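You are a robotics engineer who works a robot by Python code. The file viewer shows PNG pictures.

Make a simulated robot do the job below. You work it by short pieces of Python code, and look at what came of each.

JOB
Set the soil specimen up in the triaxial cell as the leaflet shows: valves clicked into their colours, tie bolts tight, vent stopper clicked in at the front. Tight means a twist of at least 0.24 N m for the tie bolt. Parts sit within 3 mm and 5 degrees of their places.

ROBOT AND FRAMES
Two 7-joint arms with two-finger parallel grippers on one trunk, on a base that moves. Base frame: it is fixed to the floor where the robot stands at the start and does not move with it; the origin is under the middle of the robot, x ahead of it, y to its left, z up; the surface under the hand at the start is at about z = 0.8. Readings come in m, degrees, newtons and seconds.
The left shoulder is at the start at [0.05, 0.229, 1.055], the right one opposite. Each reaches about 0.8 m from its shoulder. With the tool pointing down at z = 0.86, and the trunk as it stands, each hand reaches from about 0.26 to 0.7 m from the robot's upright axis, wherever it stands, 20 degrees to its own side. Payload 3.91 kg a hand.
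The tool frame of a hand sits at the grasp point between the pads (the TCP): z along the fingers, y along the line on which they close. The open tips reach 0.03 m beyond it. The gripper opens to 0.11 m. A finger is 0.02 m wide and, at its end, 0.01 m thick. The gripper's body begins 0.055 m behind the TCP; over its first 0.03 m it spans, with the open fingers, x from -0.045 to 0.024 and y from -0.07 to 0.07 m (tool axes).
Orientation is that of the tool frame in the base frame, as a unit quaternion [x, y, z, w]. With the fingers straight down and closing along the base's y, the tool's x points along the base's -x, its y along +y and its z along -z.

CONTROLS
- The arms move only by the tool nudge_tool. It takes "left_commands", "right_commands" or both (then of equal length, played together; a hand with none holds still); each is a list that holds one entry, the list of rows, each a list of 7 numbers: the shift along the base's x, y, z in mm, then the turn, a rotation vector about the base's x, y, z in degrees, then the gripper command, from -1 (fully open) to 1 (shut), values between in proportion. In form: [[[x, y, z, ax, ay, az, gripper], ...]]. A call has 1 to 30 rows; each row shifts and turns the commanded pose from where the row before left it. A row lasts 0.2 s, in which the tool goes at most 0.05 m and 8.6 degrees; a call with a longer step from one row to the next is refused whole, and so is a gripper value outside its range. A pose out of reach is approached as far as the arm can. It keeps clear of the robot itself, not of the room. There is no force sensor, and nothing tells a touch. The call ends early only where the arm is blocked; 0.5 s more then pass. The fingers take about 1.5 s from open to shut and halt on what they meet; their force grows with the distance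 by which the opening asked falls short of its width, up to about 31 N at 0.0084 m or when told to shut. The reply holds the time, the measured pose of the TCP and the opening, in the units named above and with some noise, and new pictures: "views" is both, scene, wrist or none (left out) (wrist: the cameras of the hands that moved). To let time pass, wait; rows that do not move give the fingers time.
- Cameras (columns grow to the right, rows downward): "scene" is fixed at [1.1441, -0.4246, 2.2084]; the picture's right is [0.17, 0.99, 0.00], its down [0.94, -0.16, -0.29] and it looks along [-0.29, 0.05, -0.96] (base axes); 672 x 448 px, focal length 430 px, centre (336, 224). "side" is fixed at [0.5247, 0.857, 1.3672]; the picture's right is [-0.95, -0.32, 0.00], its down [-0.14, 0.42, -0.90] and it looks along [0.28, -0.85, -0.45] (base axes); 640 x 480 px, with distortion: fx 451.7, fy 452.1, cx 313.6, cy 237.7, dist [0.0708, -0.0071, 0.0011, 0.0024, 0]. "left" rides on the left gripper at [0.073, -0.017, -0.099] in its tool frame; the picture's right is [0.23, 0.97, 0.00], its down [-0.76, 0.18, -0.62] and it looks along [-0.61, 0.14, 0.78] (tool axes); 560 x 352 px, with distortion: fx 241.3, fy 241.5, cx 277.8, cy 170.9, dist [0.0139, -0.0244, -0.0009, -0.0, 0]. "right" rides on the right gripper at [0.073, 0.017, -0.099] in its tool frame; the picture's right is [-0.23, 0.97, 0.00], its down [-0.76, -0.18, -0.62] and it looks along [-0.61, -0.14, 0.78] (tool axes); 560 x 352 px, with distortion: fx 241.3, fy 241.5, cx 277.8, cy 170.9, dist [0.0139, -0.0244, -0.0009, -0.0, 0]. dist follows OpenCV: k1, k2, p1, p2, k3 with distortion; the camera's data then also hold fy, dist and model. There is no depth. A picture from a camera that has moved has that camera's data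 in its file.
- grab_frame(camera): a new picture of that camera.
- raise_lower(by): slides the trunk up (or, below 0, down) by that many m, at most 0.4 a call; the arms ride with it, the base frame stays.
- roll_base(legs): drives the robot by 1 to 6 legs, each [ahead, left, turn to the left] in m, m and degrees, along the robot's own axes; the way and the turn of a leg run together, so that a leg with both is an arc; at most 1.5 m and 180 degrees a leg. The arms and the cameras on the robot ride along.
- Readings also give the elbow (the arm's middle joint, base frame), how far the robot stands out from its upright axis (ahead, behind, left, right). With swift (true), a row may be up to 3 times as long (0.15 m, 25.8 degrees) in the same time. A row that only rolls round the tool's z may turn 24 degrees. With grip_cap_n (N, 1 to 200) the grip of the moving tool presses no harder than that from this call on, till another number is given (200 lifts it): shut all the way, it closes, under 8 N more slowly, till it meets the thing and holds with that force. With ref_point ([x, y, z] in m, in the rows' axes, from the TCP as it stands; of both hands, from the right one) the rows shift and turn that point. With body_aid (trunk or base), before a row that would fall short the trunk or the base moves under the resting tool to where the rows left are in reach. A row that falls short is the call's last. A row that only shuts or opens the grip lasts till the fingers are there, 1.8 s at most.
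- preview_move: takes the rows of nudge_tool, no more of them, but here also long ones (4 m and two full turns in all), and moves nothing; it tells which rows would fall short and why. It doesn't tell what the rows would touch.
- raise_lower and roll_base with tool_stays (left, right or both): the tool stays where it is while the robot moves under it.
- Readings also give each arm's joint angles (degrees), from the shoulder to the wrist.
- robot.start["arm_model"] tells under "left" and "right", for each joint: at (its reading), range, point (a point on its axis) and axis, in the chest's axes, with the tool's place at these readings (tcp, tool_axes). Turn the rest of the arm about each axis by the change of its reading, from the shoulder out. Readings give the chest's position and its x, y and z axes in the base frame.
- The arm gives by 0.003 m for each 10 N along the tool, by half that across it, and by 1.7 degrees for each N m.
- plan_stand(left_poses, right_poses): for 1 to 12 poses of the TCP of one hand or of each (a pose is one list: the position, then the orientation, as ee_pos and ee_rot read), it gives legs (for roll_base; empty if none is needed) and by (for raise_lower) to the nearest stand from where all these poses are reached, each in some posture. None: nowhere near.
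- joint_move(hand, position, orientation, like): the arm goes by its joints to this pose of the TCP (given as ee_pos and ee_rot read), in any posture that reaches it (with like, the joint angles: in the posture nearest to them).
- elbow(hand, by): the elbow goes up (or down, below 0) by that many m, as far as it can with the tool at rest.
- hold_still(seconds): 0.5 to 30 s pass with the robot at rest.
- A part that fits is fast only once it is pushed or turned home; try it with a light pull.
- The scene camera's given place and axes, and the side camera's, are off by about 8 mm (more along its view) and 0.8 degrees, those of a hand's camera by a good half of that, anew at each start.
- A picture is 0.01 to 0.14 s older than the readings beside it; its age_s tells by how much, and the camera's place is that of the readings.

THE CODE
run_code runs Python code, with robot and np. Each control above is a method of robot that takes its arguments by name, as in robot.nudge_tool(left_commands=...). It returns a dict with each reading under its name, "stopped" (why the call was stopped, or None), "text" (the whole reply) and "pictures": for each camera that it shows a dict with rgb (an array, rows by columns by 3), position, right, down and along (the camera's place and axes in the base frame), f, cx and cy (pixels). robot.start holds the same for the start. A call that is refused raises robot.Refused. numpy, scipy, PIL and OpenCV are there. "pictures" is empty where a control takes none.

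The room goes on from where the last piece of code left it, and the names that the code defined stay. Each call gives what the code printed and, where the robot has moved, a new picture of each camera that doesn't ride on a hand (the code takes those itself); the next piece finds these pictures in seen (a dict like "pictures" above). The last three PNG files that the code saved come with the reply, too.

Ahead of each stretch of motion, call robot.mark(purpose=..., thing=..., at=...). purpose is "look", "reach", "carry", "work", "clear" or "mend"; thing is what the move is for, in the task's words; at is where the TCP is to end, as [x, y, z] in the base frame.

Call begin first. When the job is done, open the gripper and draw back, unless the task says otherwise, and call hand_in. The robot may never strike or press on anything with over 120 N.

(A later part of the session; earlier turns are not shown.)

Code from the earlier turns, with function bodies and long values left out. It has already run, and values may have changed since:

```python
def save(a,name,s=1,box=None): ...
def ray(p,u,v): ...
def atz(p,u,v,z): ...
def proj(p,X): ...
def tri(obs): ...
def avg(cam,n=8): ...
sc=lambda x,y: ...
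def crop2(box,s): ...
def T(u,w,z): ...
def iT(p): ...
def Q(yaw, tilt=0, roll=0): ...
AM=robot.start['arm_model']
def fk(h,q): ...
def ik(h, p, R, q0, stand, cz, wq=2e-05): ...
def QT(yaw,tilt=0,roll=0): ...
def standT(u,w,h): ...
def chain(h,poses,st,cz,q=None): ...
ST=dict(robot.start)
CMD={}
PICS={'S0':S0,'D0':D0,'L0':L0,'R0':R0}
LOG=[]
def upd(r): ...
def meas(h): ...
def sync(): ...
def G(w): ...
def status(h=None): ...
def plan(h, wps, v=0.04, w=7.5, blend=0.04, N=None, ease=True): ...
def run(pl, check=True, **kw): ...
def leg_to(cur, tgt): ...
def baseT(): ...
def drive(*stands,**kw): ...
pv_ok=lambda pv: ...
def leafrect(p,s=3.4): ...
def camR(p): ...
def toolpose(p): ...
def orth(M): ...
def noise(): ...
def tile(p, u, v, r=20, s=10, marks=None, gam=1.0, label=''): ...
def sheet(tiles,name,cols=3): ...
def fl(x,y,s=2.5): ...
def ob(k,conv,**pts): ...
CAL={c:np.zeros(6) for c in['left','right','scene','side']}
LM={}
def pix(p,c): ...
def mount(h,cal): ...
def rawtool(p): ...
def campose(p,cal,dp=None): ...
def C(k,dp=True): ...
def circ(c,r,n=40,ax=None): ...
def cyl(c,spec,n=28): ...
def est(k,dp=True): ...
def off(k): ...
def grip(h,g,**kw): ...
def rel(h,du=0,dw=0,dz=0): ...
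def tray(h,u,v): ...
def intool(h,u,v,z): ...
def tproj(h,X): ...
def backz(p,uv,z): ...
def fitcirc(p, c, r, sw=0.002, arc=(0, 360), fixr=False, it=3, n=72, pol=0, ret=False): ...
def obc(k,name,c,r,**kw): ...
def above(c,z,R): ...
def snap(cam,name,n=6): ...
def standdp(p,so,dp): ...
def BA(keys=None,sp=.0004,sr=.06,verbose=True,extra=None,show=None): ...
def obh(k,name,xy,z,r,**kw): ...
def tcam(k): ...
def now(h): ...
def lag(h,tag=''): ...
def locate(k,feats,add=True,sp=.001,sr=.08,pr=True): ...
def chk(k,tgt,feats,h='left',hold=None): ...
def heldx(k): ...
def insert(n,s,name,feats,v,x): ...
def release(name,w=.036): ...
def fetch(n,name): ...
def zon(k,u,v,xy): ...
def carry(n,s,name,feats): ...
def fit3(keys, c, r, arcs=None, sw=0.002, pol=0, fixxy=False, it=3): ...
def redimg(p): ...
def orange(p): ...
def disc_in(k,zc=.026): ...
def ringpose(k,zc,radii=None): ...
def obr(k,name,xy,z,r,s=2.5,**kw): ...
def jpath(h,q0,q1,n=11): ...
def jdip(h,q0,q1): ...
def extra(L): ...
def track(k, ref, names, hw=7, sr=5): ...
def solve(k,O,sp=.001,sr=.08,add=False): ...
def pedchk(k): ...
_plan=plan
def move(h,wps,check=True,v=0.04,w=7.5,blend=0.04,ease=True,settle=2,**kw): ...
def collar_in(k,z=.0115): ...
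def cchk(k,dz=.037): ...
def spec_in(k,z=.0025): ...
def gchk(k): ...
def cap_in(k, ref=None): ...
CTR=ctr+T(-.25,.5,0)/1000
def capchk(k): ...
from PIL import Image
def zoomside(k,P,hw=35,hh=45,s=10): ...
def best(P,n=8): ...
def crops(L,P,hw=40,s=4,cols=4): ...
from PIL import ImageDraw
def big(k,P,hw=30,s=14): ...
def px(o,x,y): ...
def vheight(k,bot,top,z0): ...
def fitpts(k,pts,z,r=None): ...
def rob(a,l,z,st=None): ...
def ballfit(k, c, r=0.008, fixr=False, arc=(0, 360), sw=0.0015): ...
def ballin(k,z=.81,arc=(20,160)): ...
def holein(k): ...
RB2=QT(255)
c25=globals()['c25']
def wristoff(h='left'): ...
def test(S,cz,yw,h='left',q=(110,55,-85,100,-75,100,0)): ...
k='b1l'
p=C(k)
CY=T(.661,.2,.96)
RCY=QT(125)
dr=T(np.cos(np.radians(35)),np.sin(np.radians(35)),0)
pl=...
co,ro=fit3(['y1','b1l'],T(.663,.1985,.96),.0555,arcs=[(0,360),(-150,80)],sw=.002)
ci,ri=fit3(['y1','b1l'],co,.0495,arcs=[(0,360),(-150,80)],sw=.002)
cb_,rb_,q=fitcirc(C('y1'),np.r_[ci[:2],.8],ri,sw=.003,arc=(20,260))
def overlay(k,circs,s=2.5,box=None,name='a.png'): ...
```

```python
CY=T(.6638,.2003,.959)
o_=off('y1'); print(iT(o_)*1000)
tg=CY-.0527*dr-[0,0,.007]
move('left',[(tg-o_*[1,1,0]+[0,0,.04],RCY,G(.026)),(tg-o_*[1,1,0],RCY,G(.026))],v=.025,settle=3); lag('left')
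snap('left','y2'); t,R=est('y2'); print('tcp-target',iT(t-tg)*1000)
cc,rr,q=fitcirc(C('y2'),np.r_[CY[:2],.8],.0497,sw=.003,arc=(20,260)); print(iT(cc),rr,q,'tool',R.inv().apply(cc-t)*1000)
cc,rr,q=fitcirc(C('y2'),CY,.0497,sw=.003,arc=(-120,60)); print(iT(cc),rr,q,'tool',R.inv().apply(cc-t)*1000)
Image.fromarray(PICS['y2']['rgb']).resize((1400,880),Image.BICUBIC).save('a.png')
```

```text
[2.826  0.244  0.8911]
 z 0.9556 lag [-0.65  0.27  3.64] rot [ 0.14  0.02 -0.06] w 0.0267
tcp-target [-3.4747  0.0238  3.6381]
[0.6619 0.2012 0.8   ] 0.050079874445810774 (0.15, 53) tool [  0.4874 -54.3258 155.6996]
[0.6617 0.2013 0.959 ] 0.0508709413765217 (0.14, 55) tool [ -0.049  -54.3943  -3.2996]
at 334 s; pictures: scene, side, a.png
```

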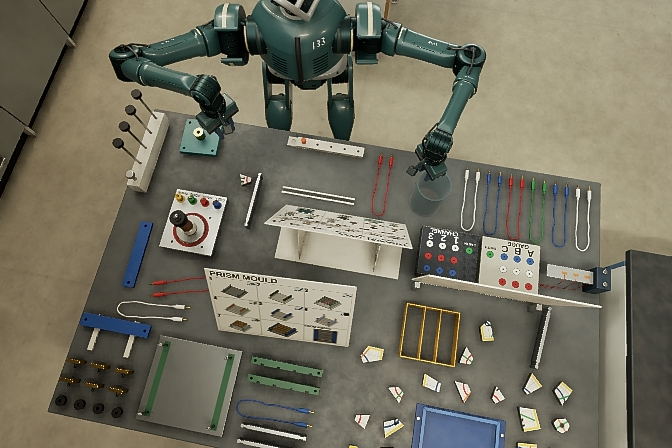

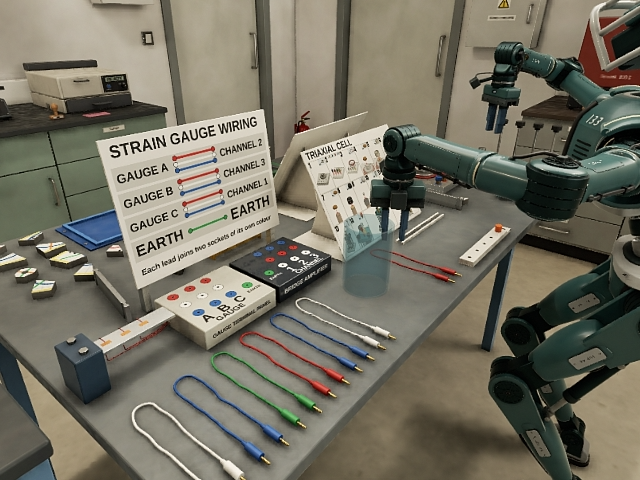

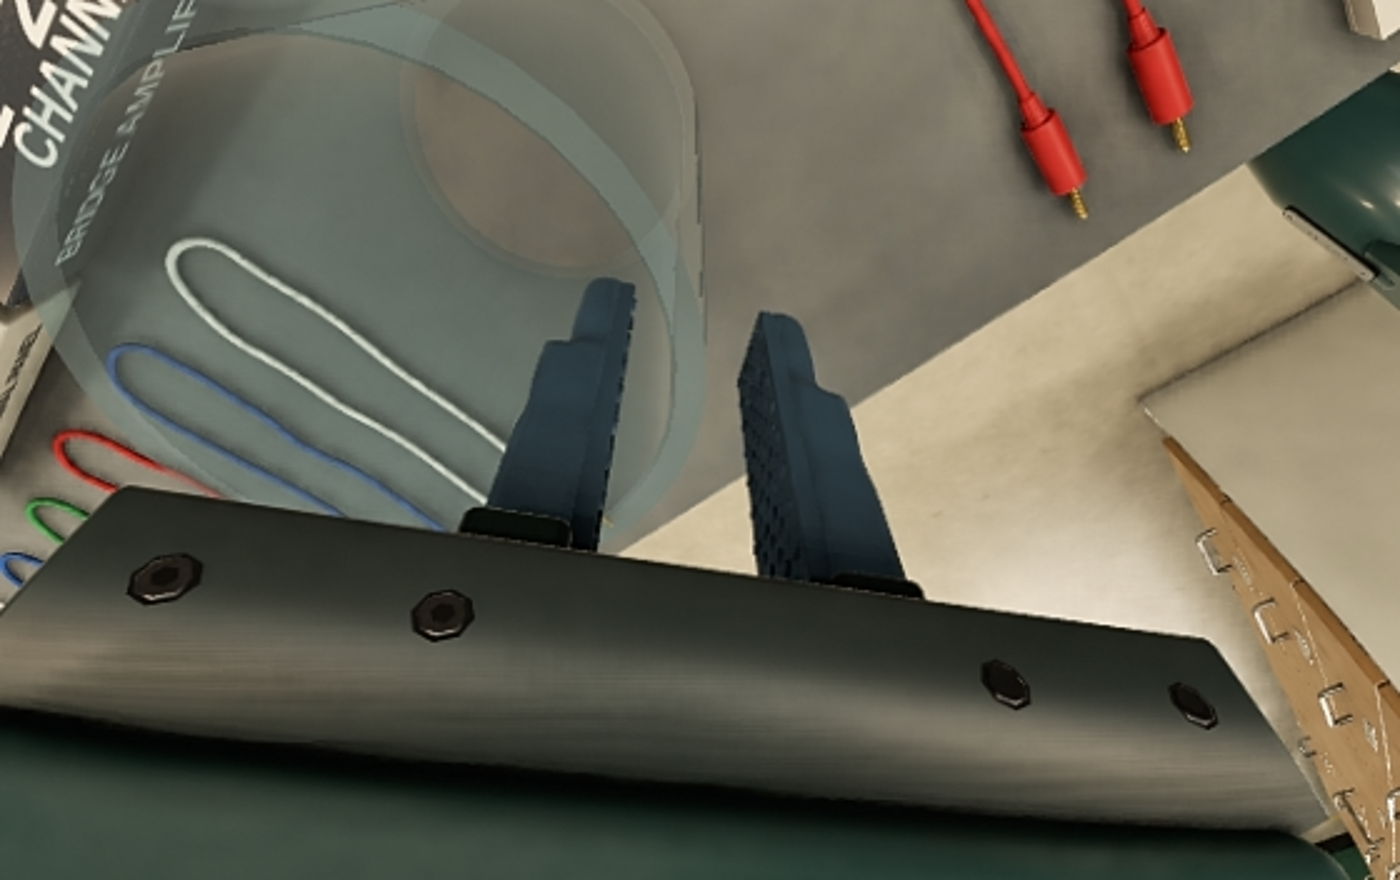

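```python
r=upd(robot.grab_frame(camera='left')); lag('left'); status()
for l in LOG[-10:]: print(l.get('time_s'),np.round(l.get('left_ee_pos',[0]),4),np.round(l.get('chest position',[0]),4),l.get('stopped'))
```

```text
z 0.9556 lag [-0.65  0.27  3.64] rot [ 0.14  0.02 -0.06] w 0.0267
left T [0.6175 0.1696 0.9548] meas-cmd mm [-0.3 -0.2  2.8] rot [ 0.22 -0.07 -0.11] w 0.0267 q [101.  70. -97.  96. -86.  93. -39.] elb [0.32 0.23 1.13]
right T [ 0.6375 -0.4593  1.0764] meas-cmd mm [ 1.1 -1.7  1.4] rot [ 0.07 -0.09 -0.24] w 0.0319 q [117.  57. -89. 118. -66. 103.  20.] elb [ 0.54 -0.73  1.19]
t 333.6 base [ 0.2436 -0.3035] 10.0 chest z 1.1047 stopped None
317.8 [ 0.6047 -0.2124  1.0896] [ 0.1267 -0.3703  1.1071] None
319.3 [ 0.6047 -0.2124  1.0897] [ 0.1267 -0.3704  1.1071] None
324.4 [ 0.6047 -0.2124  1.0897] [ 0.1265 -0.3702  1.1091] None
325.9 [ 0.6047 -0.2124  1.0897] [ 0.1265 -0.3702  1.1091] None
327.0 [ 0.6046 -0.2124  1.0897] [ 0.1264 -0.3701  1.1091] None
327.6 [ 0.6045 -0.2123  1.0897] [ 0.1264 -0.37    1.1091] None
329.4 [ 0.6046 -0.2124  1.0897] [ 0.1265 -0.3701  1.1091] None
332.2 [ 0.6411 -0.0536  1.0226] [ 0.1247 -0.369   1.1047] None
333.6 [ 0.6382 -0.0529  0.9548] [ 0.1248 -0.369   1.1047] None
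None [0] [0] None
at 334 s; pictures: none, as the robot has not moved
```

```python
move('left',[(CMD['left'][0]+.0016*dr-[0,0,.003],RCY,G(.014))],v=.002,settle=1,grip_cap_n=200)
grip('left',1.0,grip_cap_n=200); lag('left')
def toolcam(k):
    p=dict(PICS[k]); h=p['cam']; m,M=mount(h,CAL[h]); return p,m,M
def lev(k,Rg):
    # the picture's camera in a frame at the TCP with the tool turned as Rg
    p,m,M=toolcam(k); Rg=Rg.as_matrix(); p.update(position=Rg@m,right=Rg@M[:,0],down=Rg@M[:,1],along=Rg@M[:,2]); return p
snap('left','y3'); t,R=est('y3'); CYZ=t[2]-.8; print(CYZ)
def cyl_in(k,c=None):
    p=lev(k,RCY); out=[]
    for z,r_,arc in ((-CYZ,.05,(20,260)),(-CYZ,.056,(20,260)),(.1595-CYZ,.05,(-120,60))):
        c0=.0525*dr+[0,0,z] if c is None else np.r_[c[:2],z] if z<0 else .0525*dr+[0,0,z]
        cc,rr,q=fitcirc(p,c0,r_,sw=.003,arc=arc); print(k,'tool',(RCY.inv().apply(cc)*1000).round(2),round(rr*1000,2),q); out.append(cc)
    return out
cyl_in('y3')
robot.mark(purpose='carry',thing='clear cylinder',at=list(CTR+T(-.0525,0,.16)))
move('left',[(rel('left',0,0,20),RCY,1.0)],v=.01,settle=3); lag('left')
snap('left','y4'); cyl_in('y4')
Image.fromarray(PICS['y4']['rgb']).resize((1400,880),Image.BICUBIC).save('a.png')
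```

```text
width 0.0063 None
 z 0.9506 lag [1.1  1.28 1.6 ] rot [ 0.15  0.07 -0.08] w 0.0063
0.15060170175068777
y3 tool [  0.95 -52.68 150.6 ] 50.08 (0.15, 52)
y3 tool [  0.43 -52.99 150.6 ] 55.16 (0.28, 37)
y3 tool [  1.05 -52.06  -8.9 ] 49.79 (0.15, 49)
 z 0.9709 lag [ 2.06 -0.13  1.91] rot [-0.16  0.35 -0.04] w 0.006
y4 tool [  0.88 -52.41 150.6 ] 49.96 (0.19, 50)
y4 tool [  0.9  -52.33 150.6 ] 55.73 (0.18, 52)
y4 tool [  1.24 -52.11  -8.9 ] 49.66 (0.13, 49)
at 336 s; pictures: scene, side, a.png
```

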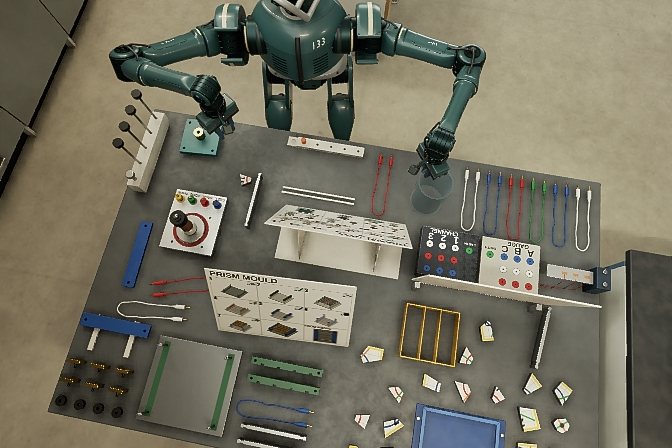

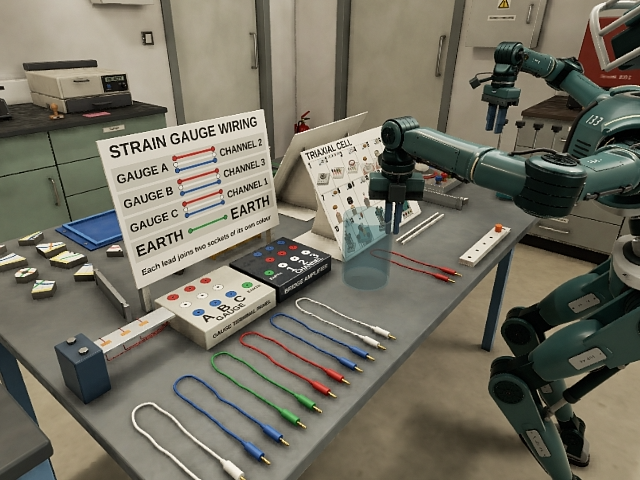

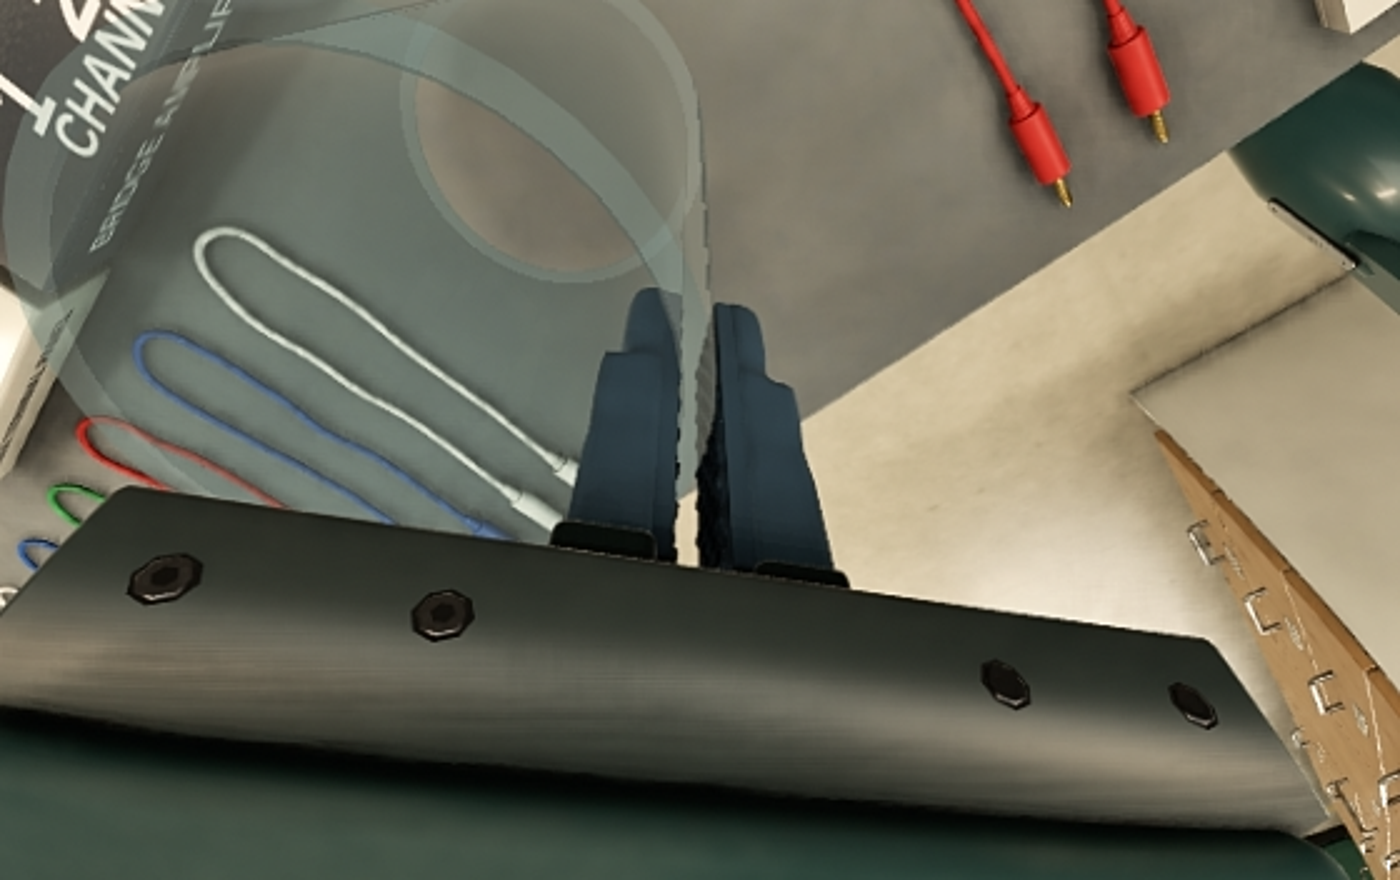

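```python
print(ST['trunk travel left (down, up)'])
r=upd(robot.raise_lower(by=0.172)); sync(); status()
S2=(0.245,-0.655,-40)
Rn=QT(140)
tcp=rob(.385,.255,1.168)
move('left',[(tcp,Rn,1.0)],v=.03,settle=0); status()
# sweep of the cylinder during the drive
b0=np.array(baseT())
for f in np.linspace(0,1,6):
    st=b0*(1-f)+np.array(S2)*f; print(iT(rob(.385+.0524*np.cos(np.radians(40)),.255+.0524*np.sin(np.radians(40)),1.017,st)).round(3))
```

```text
[-0.326, 0.177]
left T [0.6193 0.172  1.1417] meas-cmd mm [0. 0. 0.] rot [0. 0. 0.] w 0.006 q [103.  70. -97.  95. -85.  94. -40.] elb [0.32 0.23 1.31]
right T [ 0.6383 -0.4579  1.2479] meas-cmd mm [0. 0. 0.] rot [0. 0. 0.] w 0.0319 q [116.  57. -89. 118. -66. 103.  20.] elb [ 0.54 -0.73  1.36]
t 339.0 base [ 0.2436 -0.3035] 10.0 chest z 1.2791 stopped None
left T [0.5789 0.0123 1.1695] meas-cmd mm [ 0.4 -2.2  1.5] rot [-0.23  0.04 -0.16] w 0.006 q [107.  62. -94. 119. -78.  96.   7.] elb [0.36 0.22 1.33]
right T [ 0.6383 -0.4583  1.2474] meas-cmd mm [-0.1 -0.4 -0.5] rot [0. 0. 0.] w 0.0319 q [116.  57. -89. 118. -66. 103.  20.] elb [ 0.55 -0.73  1.36]
t 341.0 base [ 0.2436 -0.3034] 10.0 chest z 1.2783 stopped None
[0.612 0.055 1.017]
[ 0.669 -0.085  1.017]
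[ 0.713 -0.234  1.017]
[ 0.743 -0.388  1.017]
[ 0.757 -0.547  1.017]
[ 0.756 -0.707  1.017]
at 341 s; pictures: scene, side
```

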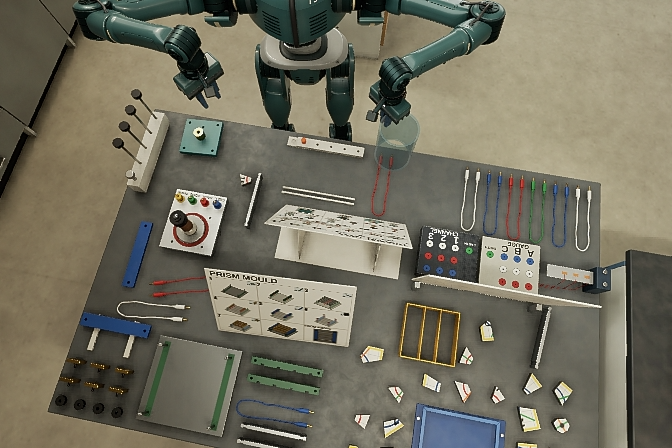

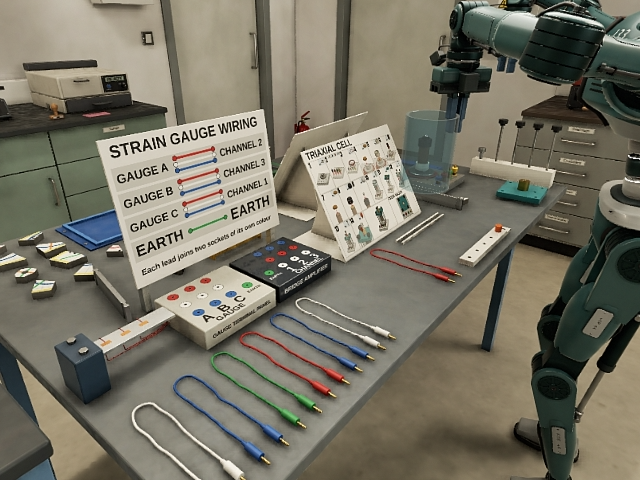

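```python
r=drive((0.233,-0.48,-15),S2); status(); STAND=13
snap('left','y5'); cyl_in('y5')
Image.fromarray(PICS['y5']['rgb']).resize((1400,880),Image.BICUBIC).save('a.png')
```

```text
left T [ 0.6943 -0.4288  1.1685] meas-cmd mm [0. 0. 0.] rot [0. 0. 0.] w 0.0059 q [107.  62. -94. 119. -77.  96.   7.] elb [ 0.62 -0.14  1.33]
right T [ 0.4995 -0.8631  1.248 ] meas-cmd mm [0. 0. 0.] rot [0. 0. 0.] w 0.0319 q [116.  57. -89. 118. -66. 103.  20.] elb [ 0.28 -1.05  1.36]
t 346.4 base [ 0.2444 -0.5255] -21.0 chest z 1.2775 stopped stopped in leg 2: the robot was blocked (the scanner: something stands in the base's way); the commanded pose is now the measured one
y5 tool [  0.85 -52.32 150.6 ] 50.05 (0.31, 34)
y5 tool [  0.88 -52.27 150.6 ] 55.74 (0.24, 43)
y5 tool [  1.61 -52.65  -8.9 ] 49.52 (0.24, 38)
at 346 s; pictures: scene, side, a.png
```

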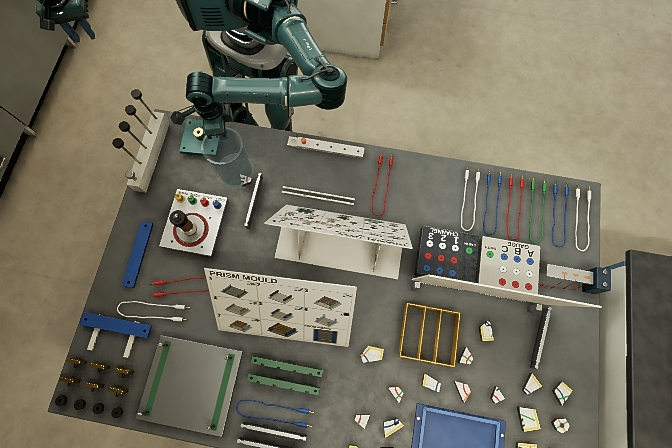

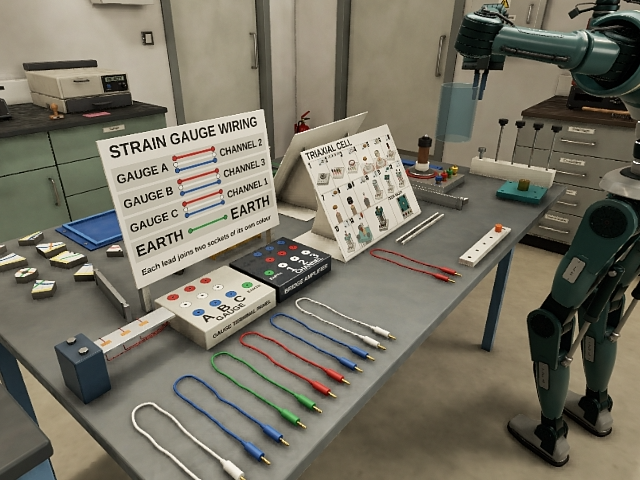

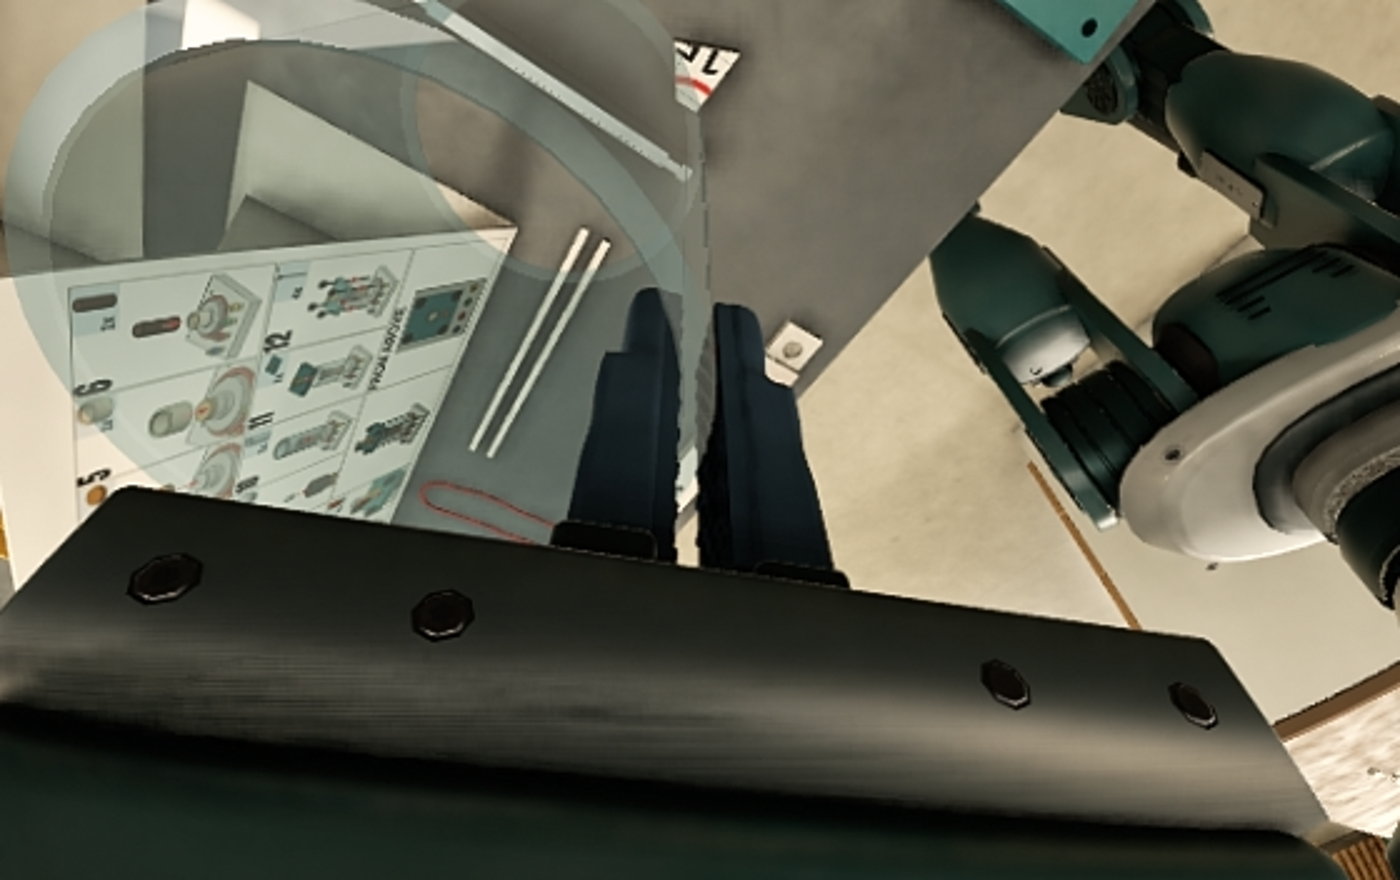

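```python
snap('side','s20'); snap('scene','c20'); snap('right','r20')
print(ST['stands out'])
im=Image.new('RGB',(1500,1000))
im.paste(Image.fromarray(PICS['s20']['rgb']).crop((460,130,640,480)).resize((514,1000),Image.BICUBIC),(0,0))
im.paste(Image.fromarray(PICS['c20']['rgb']).crop((150,0,350,200)).resize((980,980),Image.BICUBIC),(520,0)); im.save('a.png')
Image.fromarray(PICS['r20']['rgb']).resize((1400,880),Image.BICUBIC).save('b.png')
```

```text
[0.47, 0.295, 0.555, 0.538]
at 346 s; pictures: a.png, b.png
```

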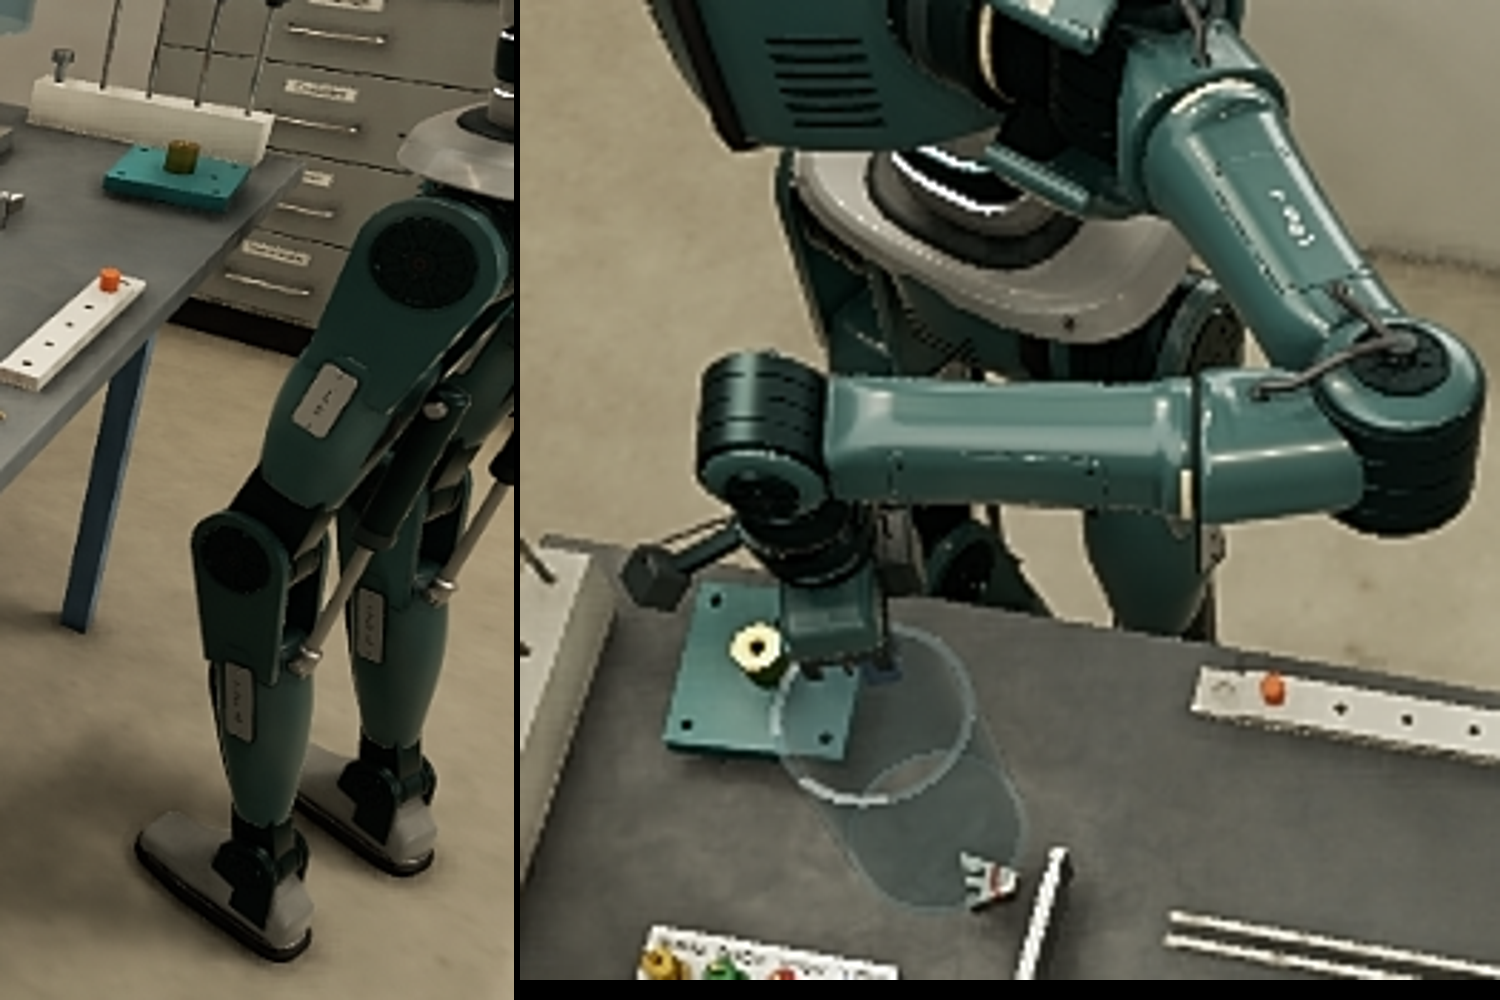

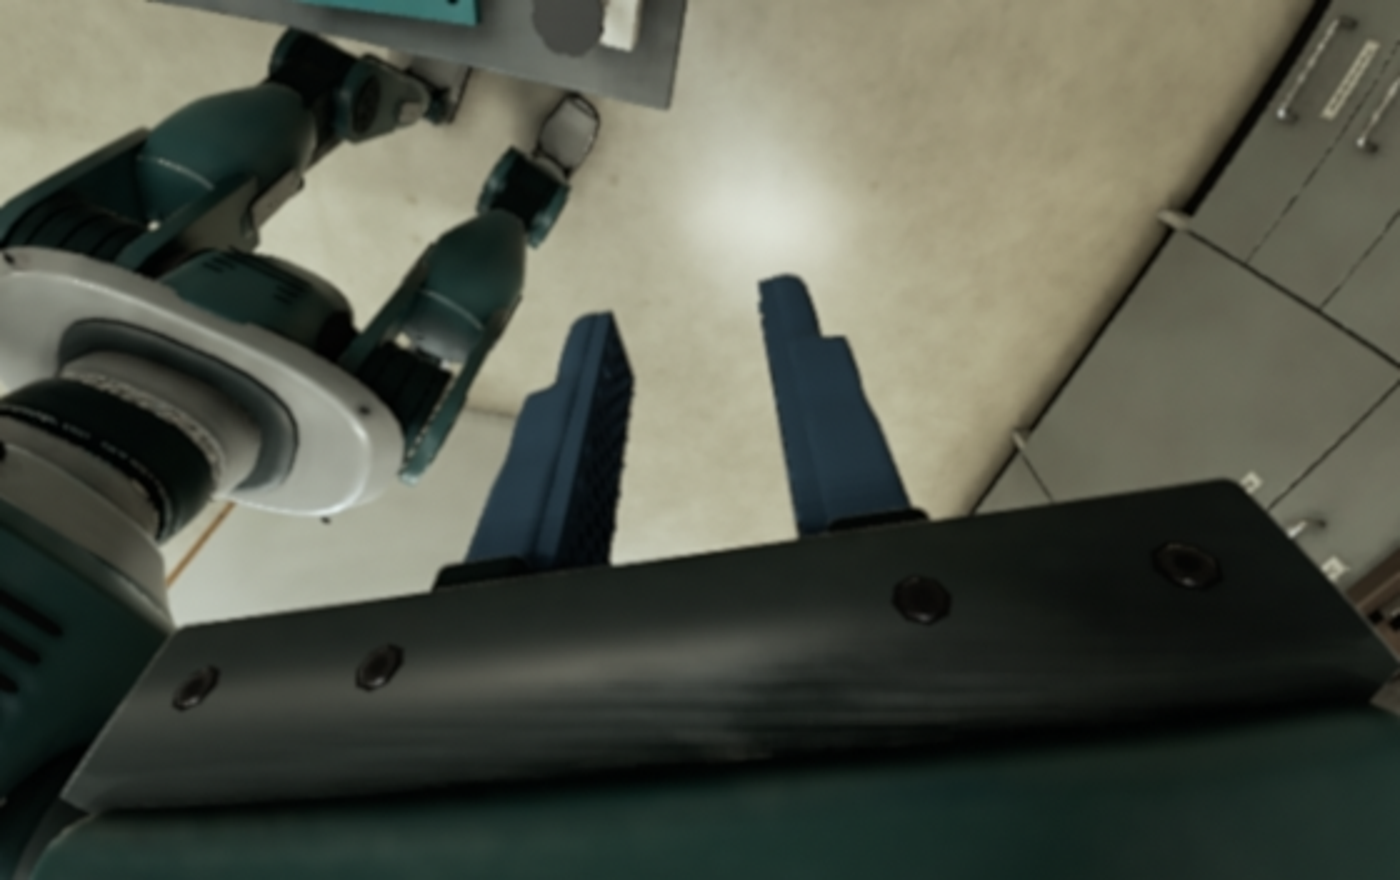

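```python
S2=(0.208,-0.675,-44)
st=standT(*S2); P=[('now',rob(.385,.255,1.168,S2),QT(86)),('cylup',T(.855,-.5715,1.16),QT(90)),('cyl',T(.855,-.5715,.985),QT(90)),('plate',T(.557,-.631,.865),QT(120)),('plateup',T(.65,-.62,1.0),QT(120)),('plateon',T(.9075,-.5715,1.06),QT(120))]
for i,(u,n) in enumerate(((.54,'hFR'),(.721,'hFL'))):
    P+=[('b%d'%i,T(u,-.791,1.0),QT(120)),('b%dup'%i,T(u,-.791,1.1),QT(120)),(n+'up',LM[n]+[0,0,.41],QT(120)),(n,LM[n]+[0,0,.215],QT(120))]
chain('left',P,st,1.277,ST['left_joint angles'])
r=drive((0.212,-0.60,-32),S2); status(); STAND=14
```

```text
now      err   0.0 [107.  62. -94. 119. -78.  96.   7.] elbow [ 0.7  -0.46  1.32]
cylup    err   0.0 [107.  84. -96.  90. -88. 101. -40.] elbow [ 0.65 -0.36  1.29]
cyl      err   0.0 [  89.   83. -108.   89.  -90.   71.  -40.] elbow [ 0.66 -0.37  1.27]
plate    err   0.0 [  56.   72. -110.  132. -138.   62.   58.] elbow [ 0.67 -0.4   1.21]
plateup  err   0.0 [  73.   91.  -93.  135. -105.   75.   30.] elbow [ 0.63 -0.33  1.27]
plateon  err   0.0 [ 82.  78. -85.  76. -91.  87. -18.] elbow [ 0.67 -0.39  1.27]
b0       err   0.0 [  69.   47.  -87.  130. -109.   90.   67.] elbow [ 0.7  -0.54  1.2 ]
b0up     err   0.0 [ 81.  47. -77. 133. -91.  99.  69.] elbow [ 0.71 -0.55  1.25]
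hFRup    err   0.0 [ 104.   56.  -81.   43. -100.  110.  -29.] elbow [ 0.71 -0.5   1.33]
hFR      err   0.0 [ 81.  62. -83.  53. -93.  86. -25.] elbow [ 0.7  -0.47  1.25]
b1       err   0.0 [  74.   56.  -85.  103. -101.   84.   31.] elbow [ 0.71 -0.49  1.23]
b1up     err   0.0 [ 84.  57. -80. 105. -92.  96.  31.] elbow [ 0.71 -0.49  1.26]
hFLup    err   0.0 [ 107.   67.  -81.   46. -103.  112.  -39.] elbow [ 0.69 -0.44  1.32]
hFL      err   0.0 [ 81.  73. -87.  55. -89.  84. -34.] elbow [ 0.68 -0.41  1.26]
left T [ 0.6611 -0.7614  1.1698] meas-cmd mm [0. 0. 0.] rot [0. 0. 0.] w 0.0059 q [107.  62. -94. 119. -77.  96.   7.] elb [ 0.7  -0.46  1.33]
right T [ 0.3138 -1.0848  1.247 ] meas-cmd mm [0. 0. 0.] rot [0. 0. 0.] w 0.0319 q [116.  57. -89. 118. -66. 103.  20.] elb [ 0.03 -1.17  1.36]
t 349.0 base [ 0.2102 -0.6757] -44.0 chest z 1.2776 stopped None
at 349 s; pictures: scene, side
```

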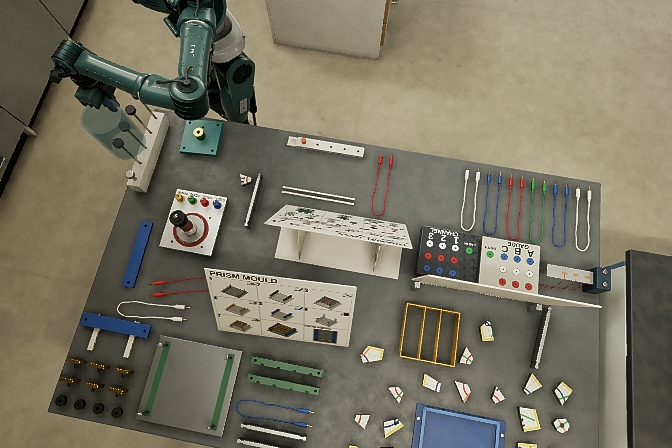

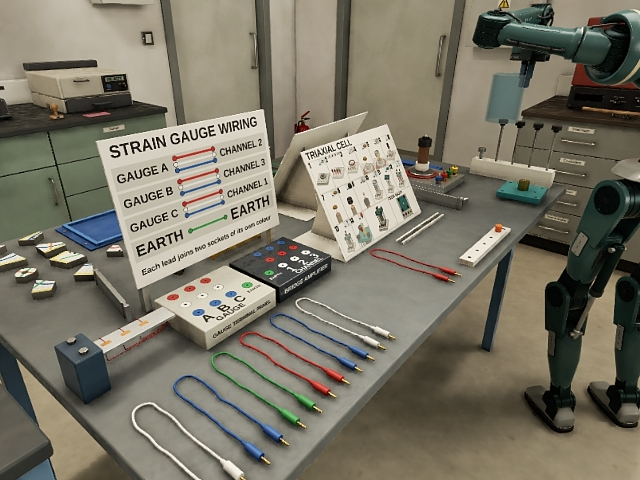

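```python
snap('left','y6')
CYT=np.array([.0009,-.0524,.1506]); RCP=QT(95)
def cytcp(z,R=RCP): return np.r_[CTR[:2],z]-R.apply(CYT)
move('left',[(cytcp(1.012),RCP,1.0)],v=.035,settle=3); lag('left')
snap('left','y7'); cyl_in('y7')
im=Image.new('RGB',(1400,1760)); im.paste(Image.fromarray(PICS['y7']['rgb']).resize((1400,880),Image.BICUBIC),(0,0)); im.paste(Image.fromarray(PICS['y6']['rgb']).resize((1400,880),Image.BICUBIC),(0,880)); im.save('a.png')
```

```text
z 1.1623 lag [-0.47  0.94 -0.35] rot [-0.12  0.01  0.21] w 0.0059
y7 tool [  0.86 -52.57 150.6 ] 50.15 (0.15, 53)
y7 tool [  1.07 -52.23 150.6 ] 55.85 (0.18, 52)
y7 tool [  0.94 -52.31  -8.9 ] 49.57 (0.22, 37)
at 351 s; pictures: scene, side, a.png
```

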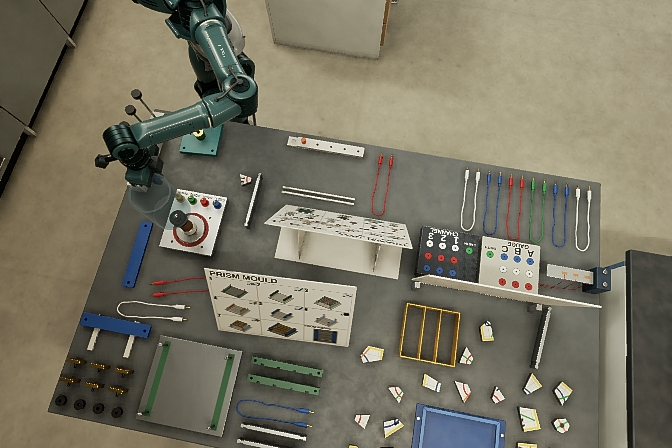

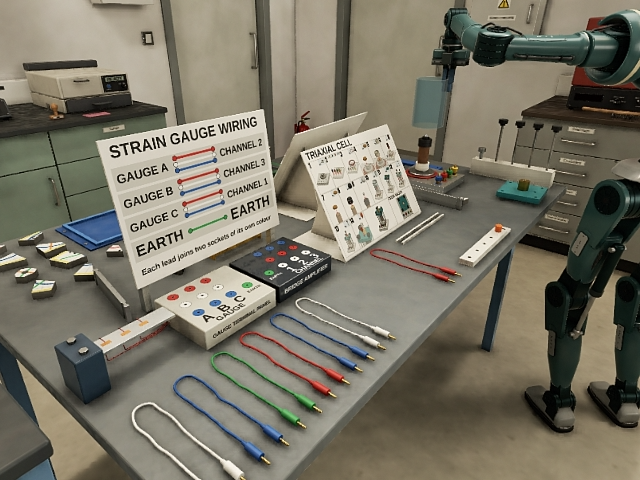

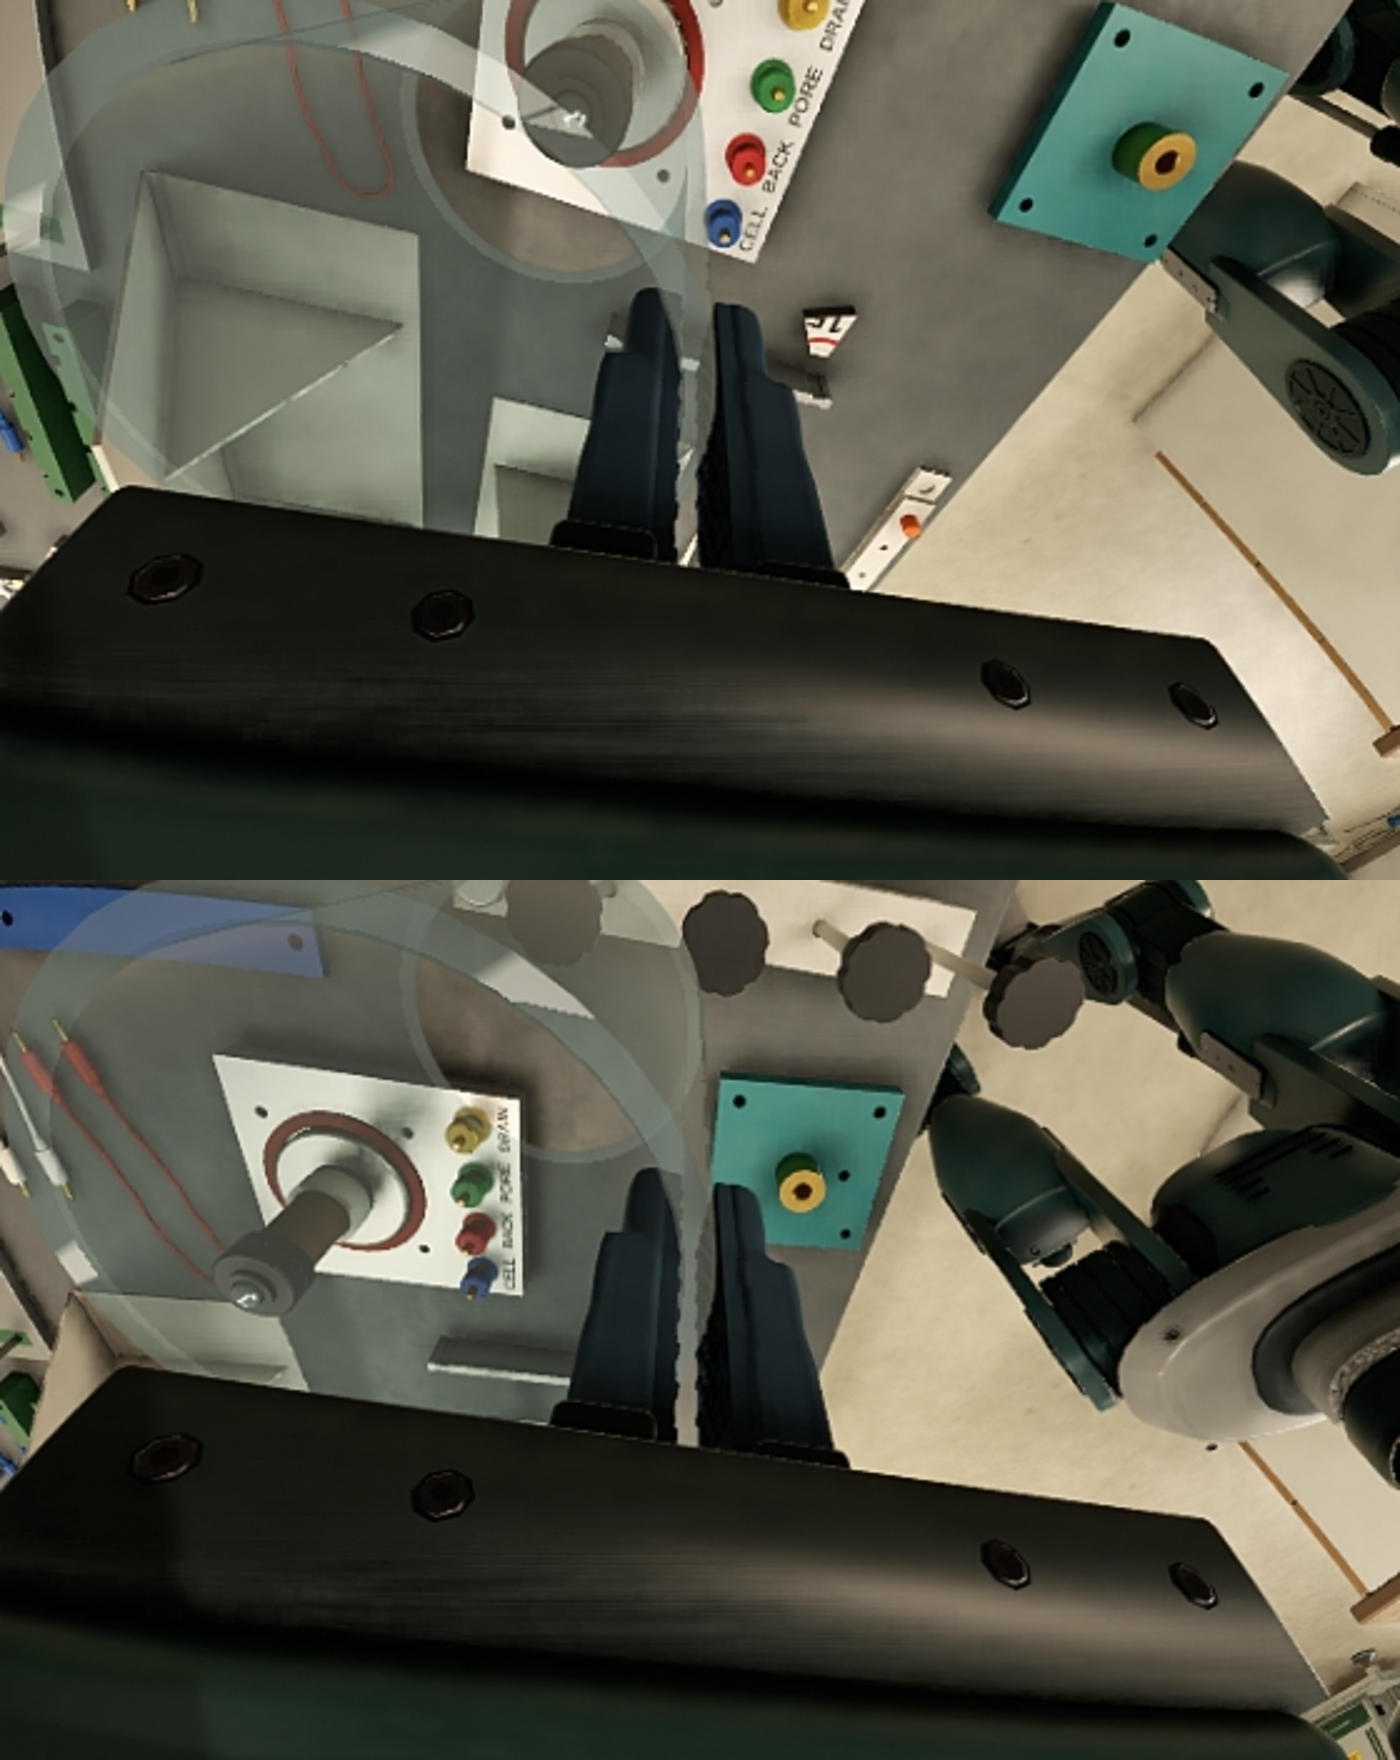

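```python
def holes(k,names,sw=.003):
    O={}
    for n in names:
        uv=proj(C(k),LM[n])[0]
        if not(3<uv[0]<556 and 3<uv[1]<215): continue
        cc,rr,q=fitcirc(C(k),LM[n],.0042,sw=sw,pol=1)
        if q[1]>=45 and abs(rr-.0042)<.0008: O[n]=tuple(proj(C(k),cc)[0])
        else: print('  skip',n,q,round(rr*1000,2))
    return O
k='y7'; O=holes(k,['hNL','hFL']); O.update(vB=c25(726,237),vR=c25(750,173),vG=c25(777,94),bFL=c25(467,170)); solve(k,O,sp=.003,sr=.15)
def cylchk(k):
    t,R=est(k); e=iT(t+R.apply(CYT)-CTR)*1000; print(k,'cyl foot - centre',e.round(2),'axis',iT(R.apply([0,0,-1])).round(4)); return e
e=cylchk(k)
move('left',[(rel('left',-e[0],-e[1],-30),RCP,1.0),(rel('left',-e[0],-e[1],24-e[2]),RCP,1.0)],v=.022,settle=3); lag('left')
snap('left','y8'); cyl_in('y8')
Image.fromarray(PICS['y8']['rgb']).crop((130,0,410,176)).resize((1400,880),Image.BICUBIC).save('a.png')
```

```text
y7 ['hNL', 'hFL', 'vB', 'vR', 'vG', 'bFL'] dp [-0.65  1.14  0.49] res 0.47 true-cmd [-1.12  2.08  0.15]
y7 cyl foot - centre [ -1.2    1.38 183.93] axis [0.0007 0.0023 1.    ]
 z 1.0029 lag [-0.48 -0.7   0.25] rot [-0.16  0.04  0.16] w 0.0059
y8 tool [ -0.63 -54.02 150.6 ] 50.87 (0.45, 27)
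y8 tool [  1.11 -52.24 150.6 ] 55.81 (0.37, 29)
y8 tool [  0.98 -52.37  -8.9 ] 49.47 (0.1, 53)
at 354 s; pictures: scene, side, a.png
```

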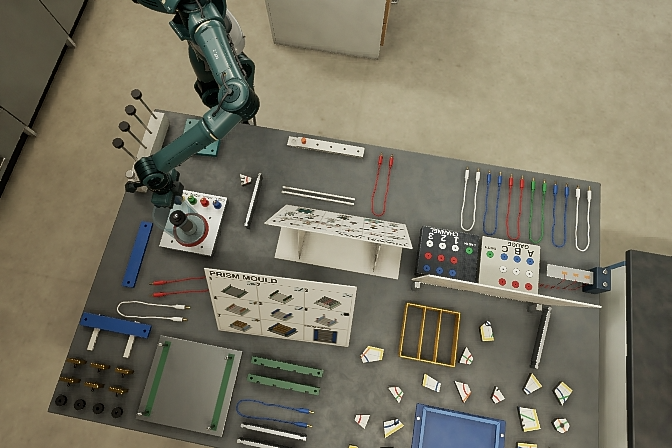

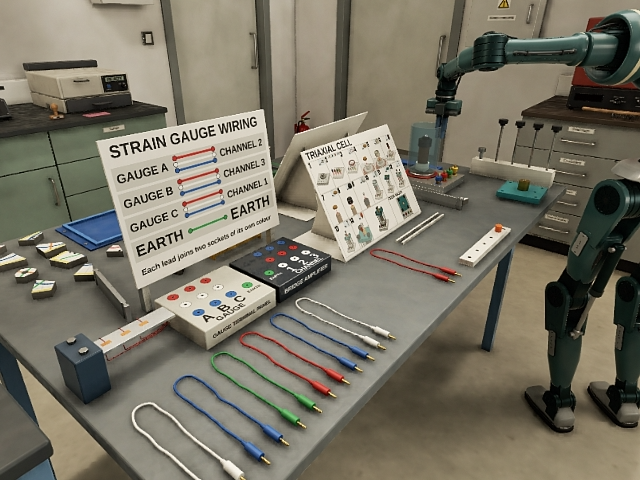

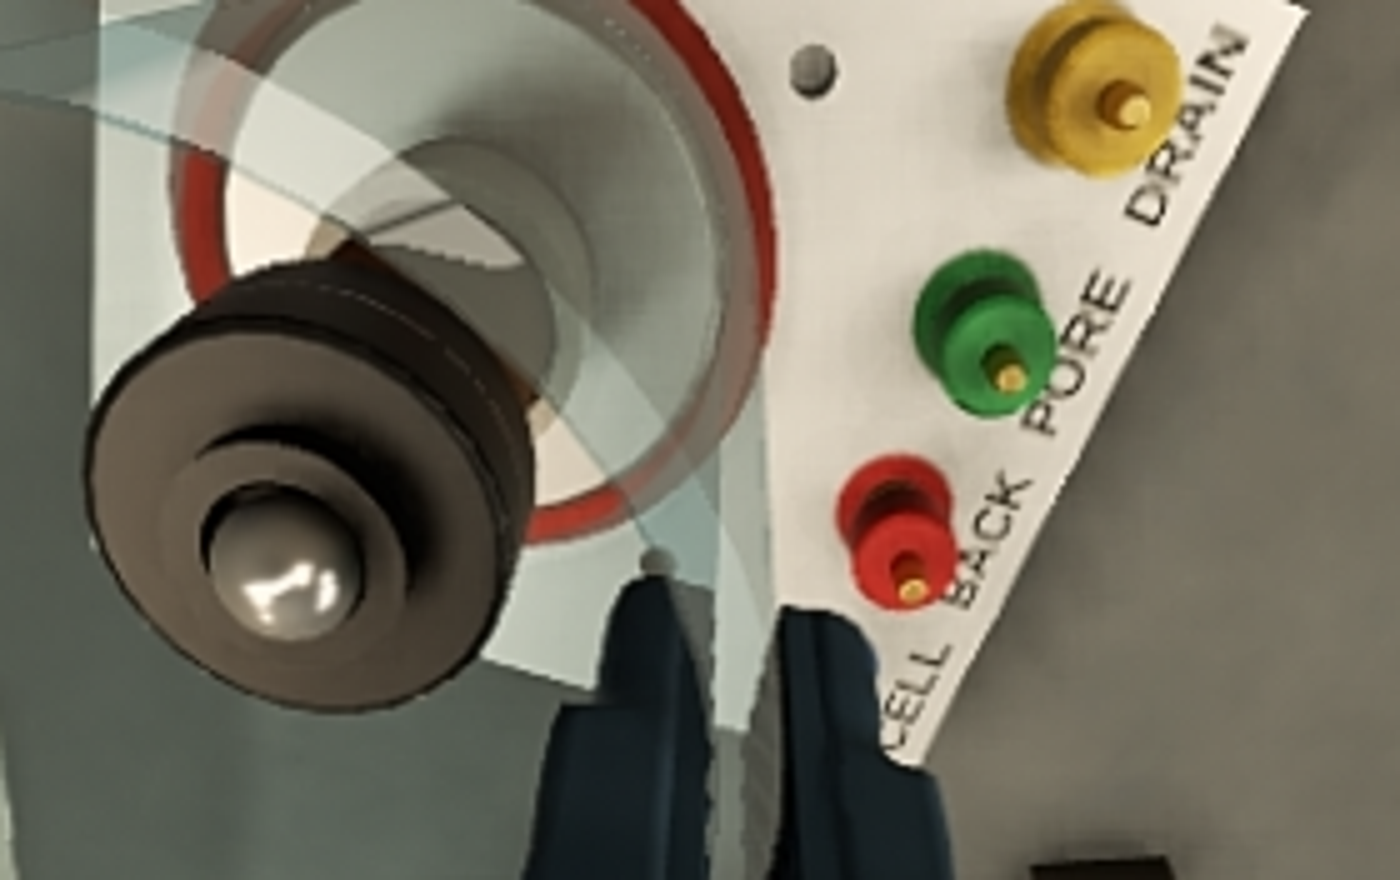

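```python
k='y8'; cv=crop2((130,0),5)
O=holes(k,['hNR']); O.update(vY=cv(1133,110),vG=cv(1011,379),vR=cv(911,589)); solve(k,O,sp=.002,sr=.1); e=cylchk(k)
p=C(k)
for nm_,z_,r_,arc in (('gasket out',.0035,.060,(130,250)),('gasket out2',.0035,.060,(-50,250)),('platform',.012,.048,(-60,20)),('platform',.012,.048,(60,130)),('platform',.012,.048,(-60,270))):
    cc,rr,q=fitcirc(p,CTR+[0,0,z_],r_,sw=.0015,arc=arc,fixr=True); print(nm_,(iT(cc-CTR)*1000).round(2),q)
t,R=est(k)
overlay(k,[(CTR+[0,0,.012],.048),(t+R.apply(CYT),.05),(t+R.apply(CYT),.056)],s=8,box=(150,0,300,120))
```

```text
y8 ['hNR', 'vY', 'vG', 'vR'] dp [ 0.25  1.61 -0.28] res 0.28 true-cmd [-0.22  0.9  -0.04]
y8 cyl foot - centre [ 0.89 -0.72 23.82] axis [0.0005 0.0026 1.    ]
gasket out [ 0.62 -0.52  3.5 ] (0.12, 63)
gasket out2 [ 0.56 -0.52  3.5 ] (0.18, 42)
platform [-0.92  0.65 12.  ] (0.09, 59)
platform [ 2.64 -0.03 12.  ] (0.3, 35)
platform [-0.73  0.83 12.  ] (0.37, 29)
at 354 s; pictures: a.png
```

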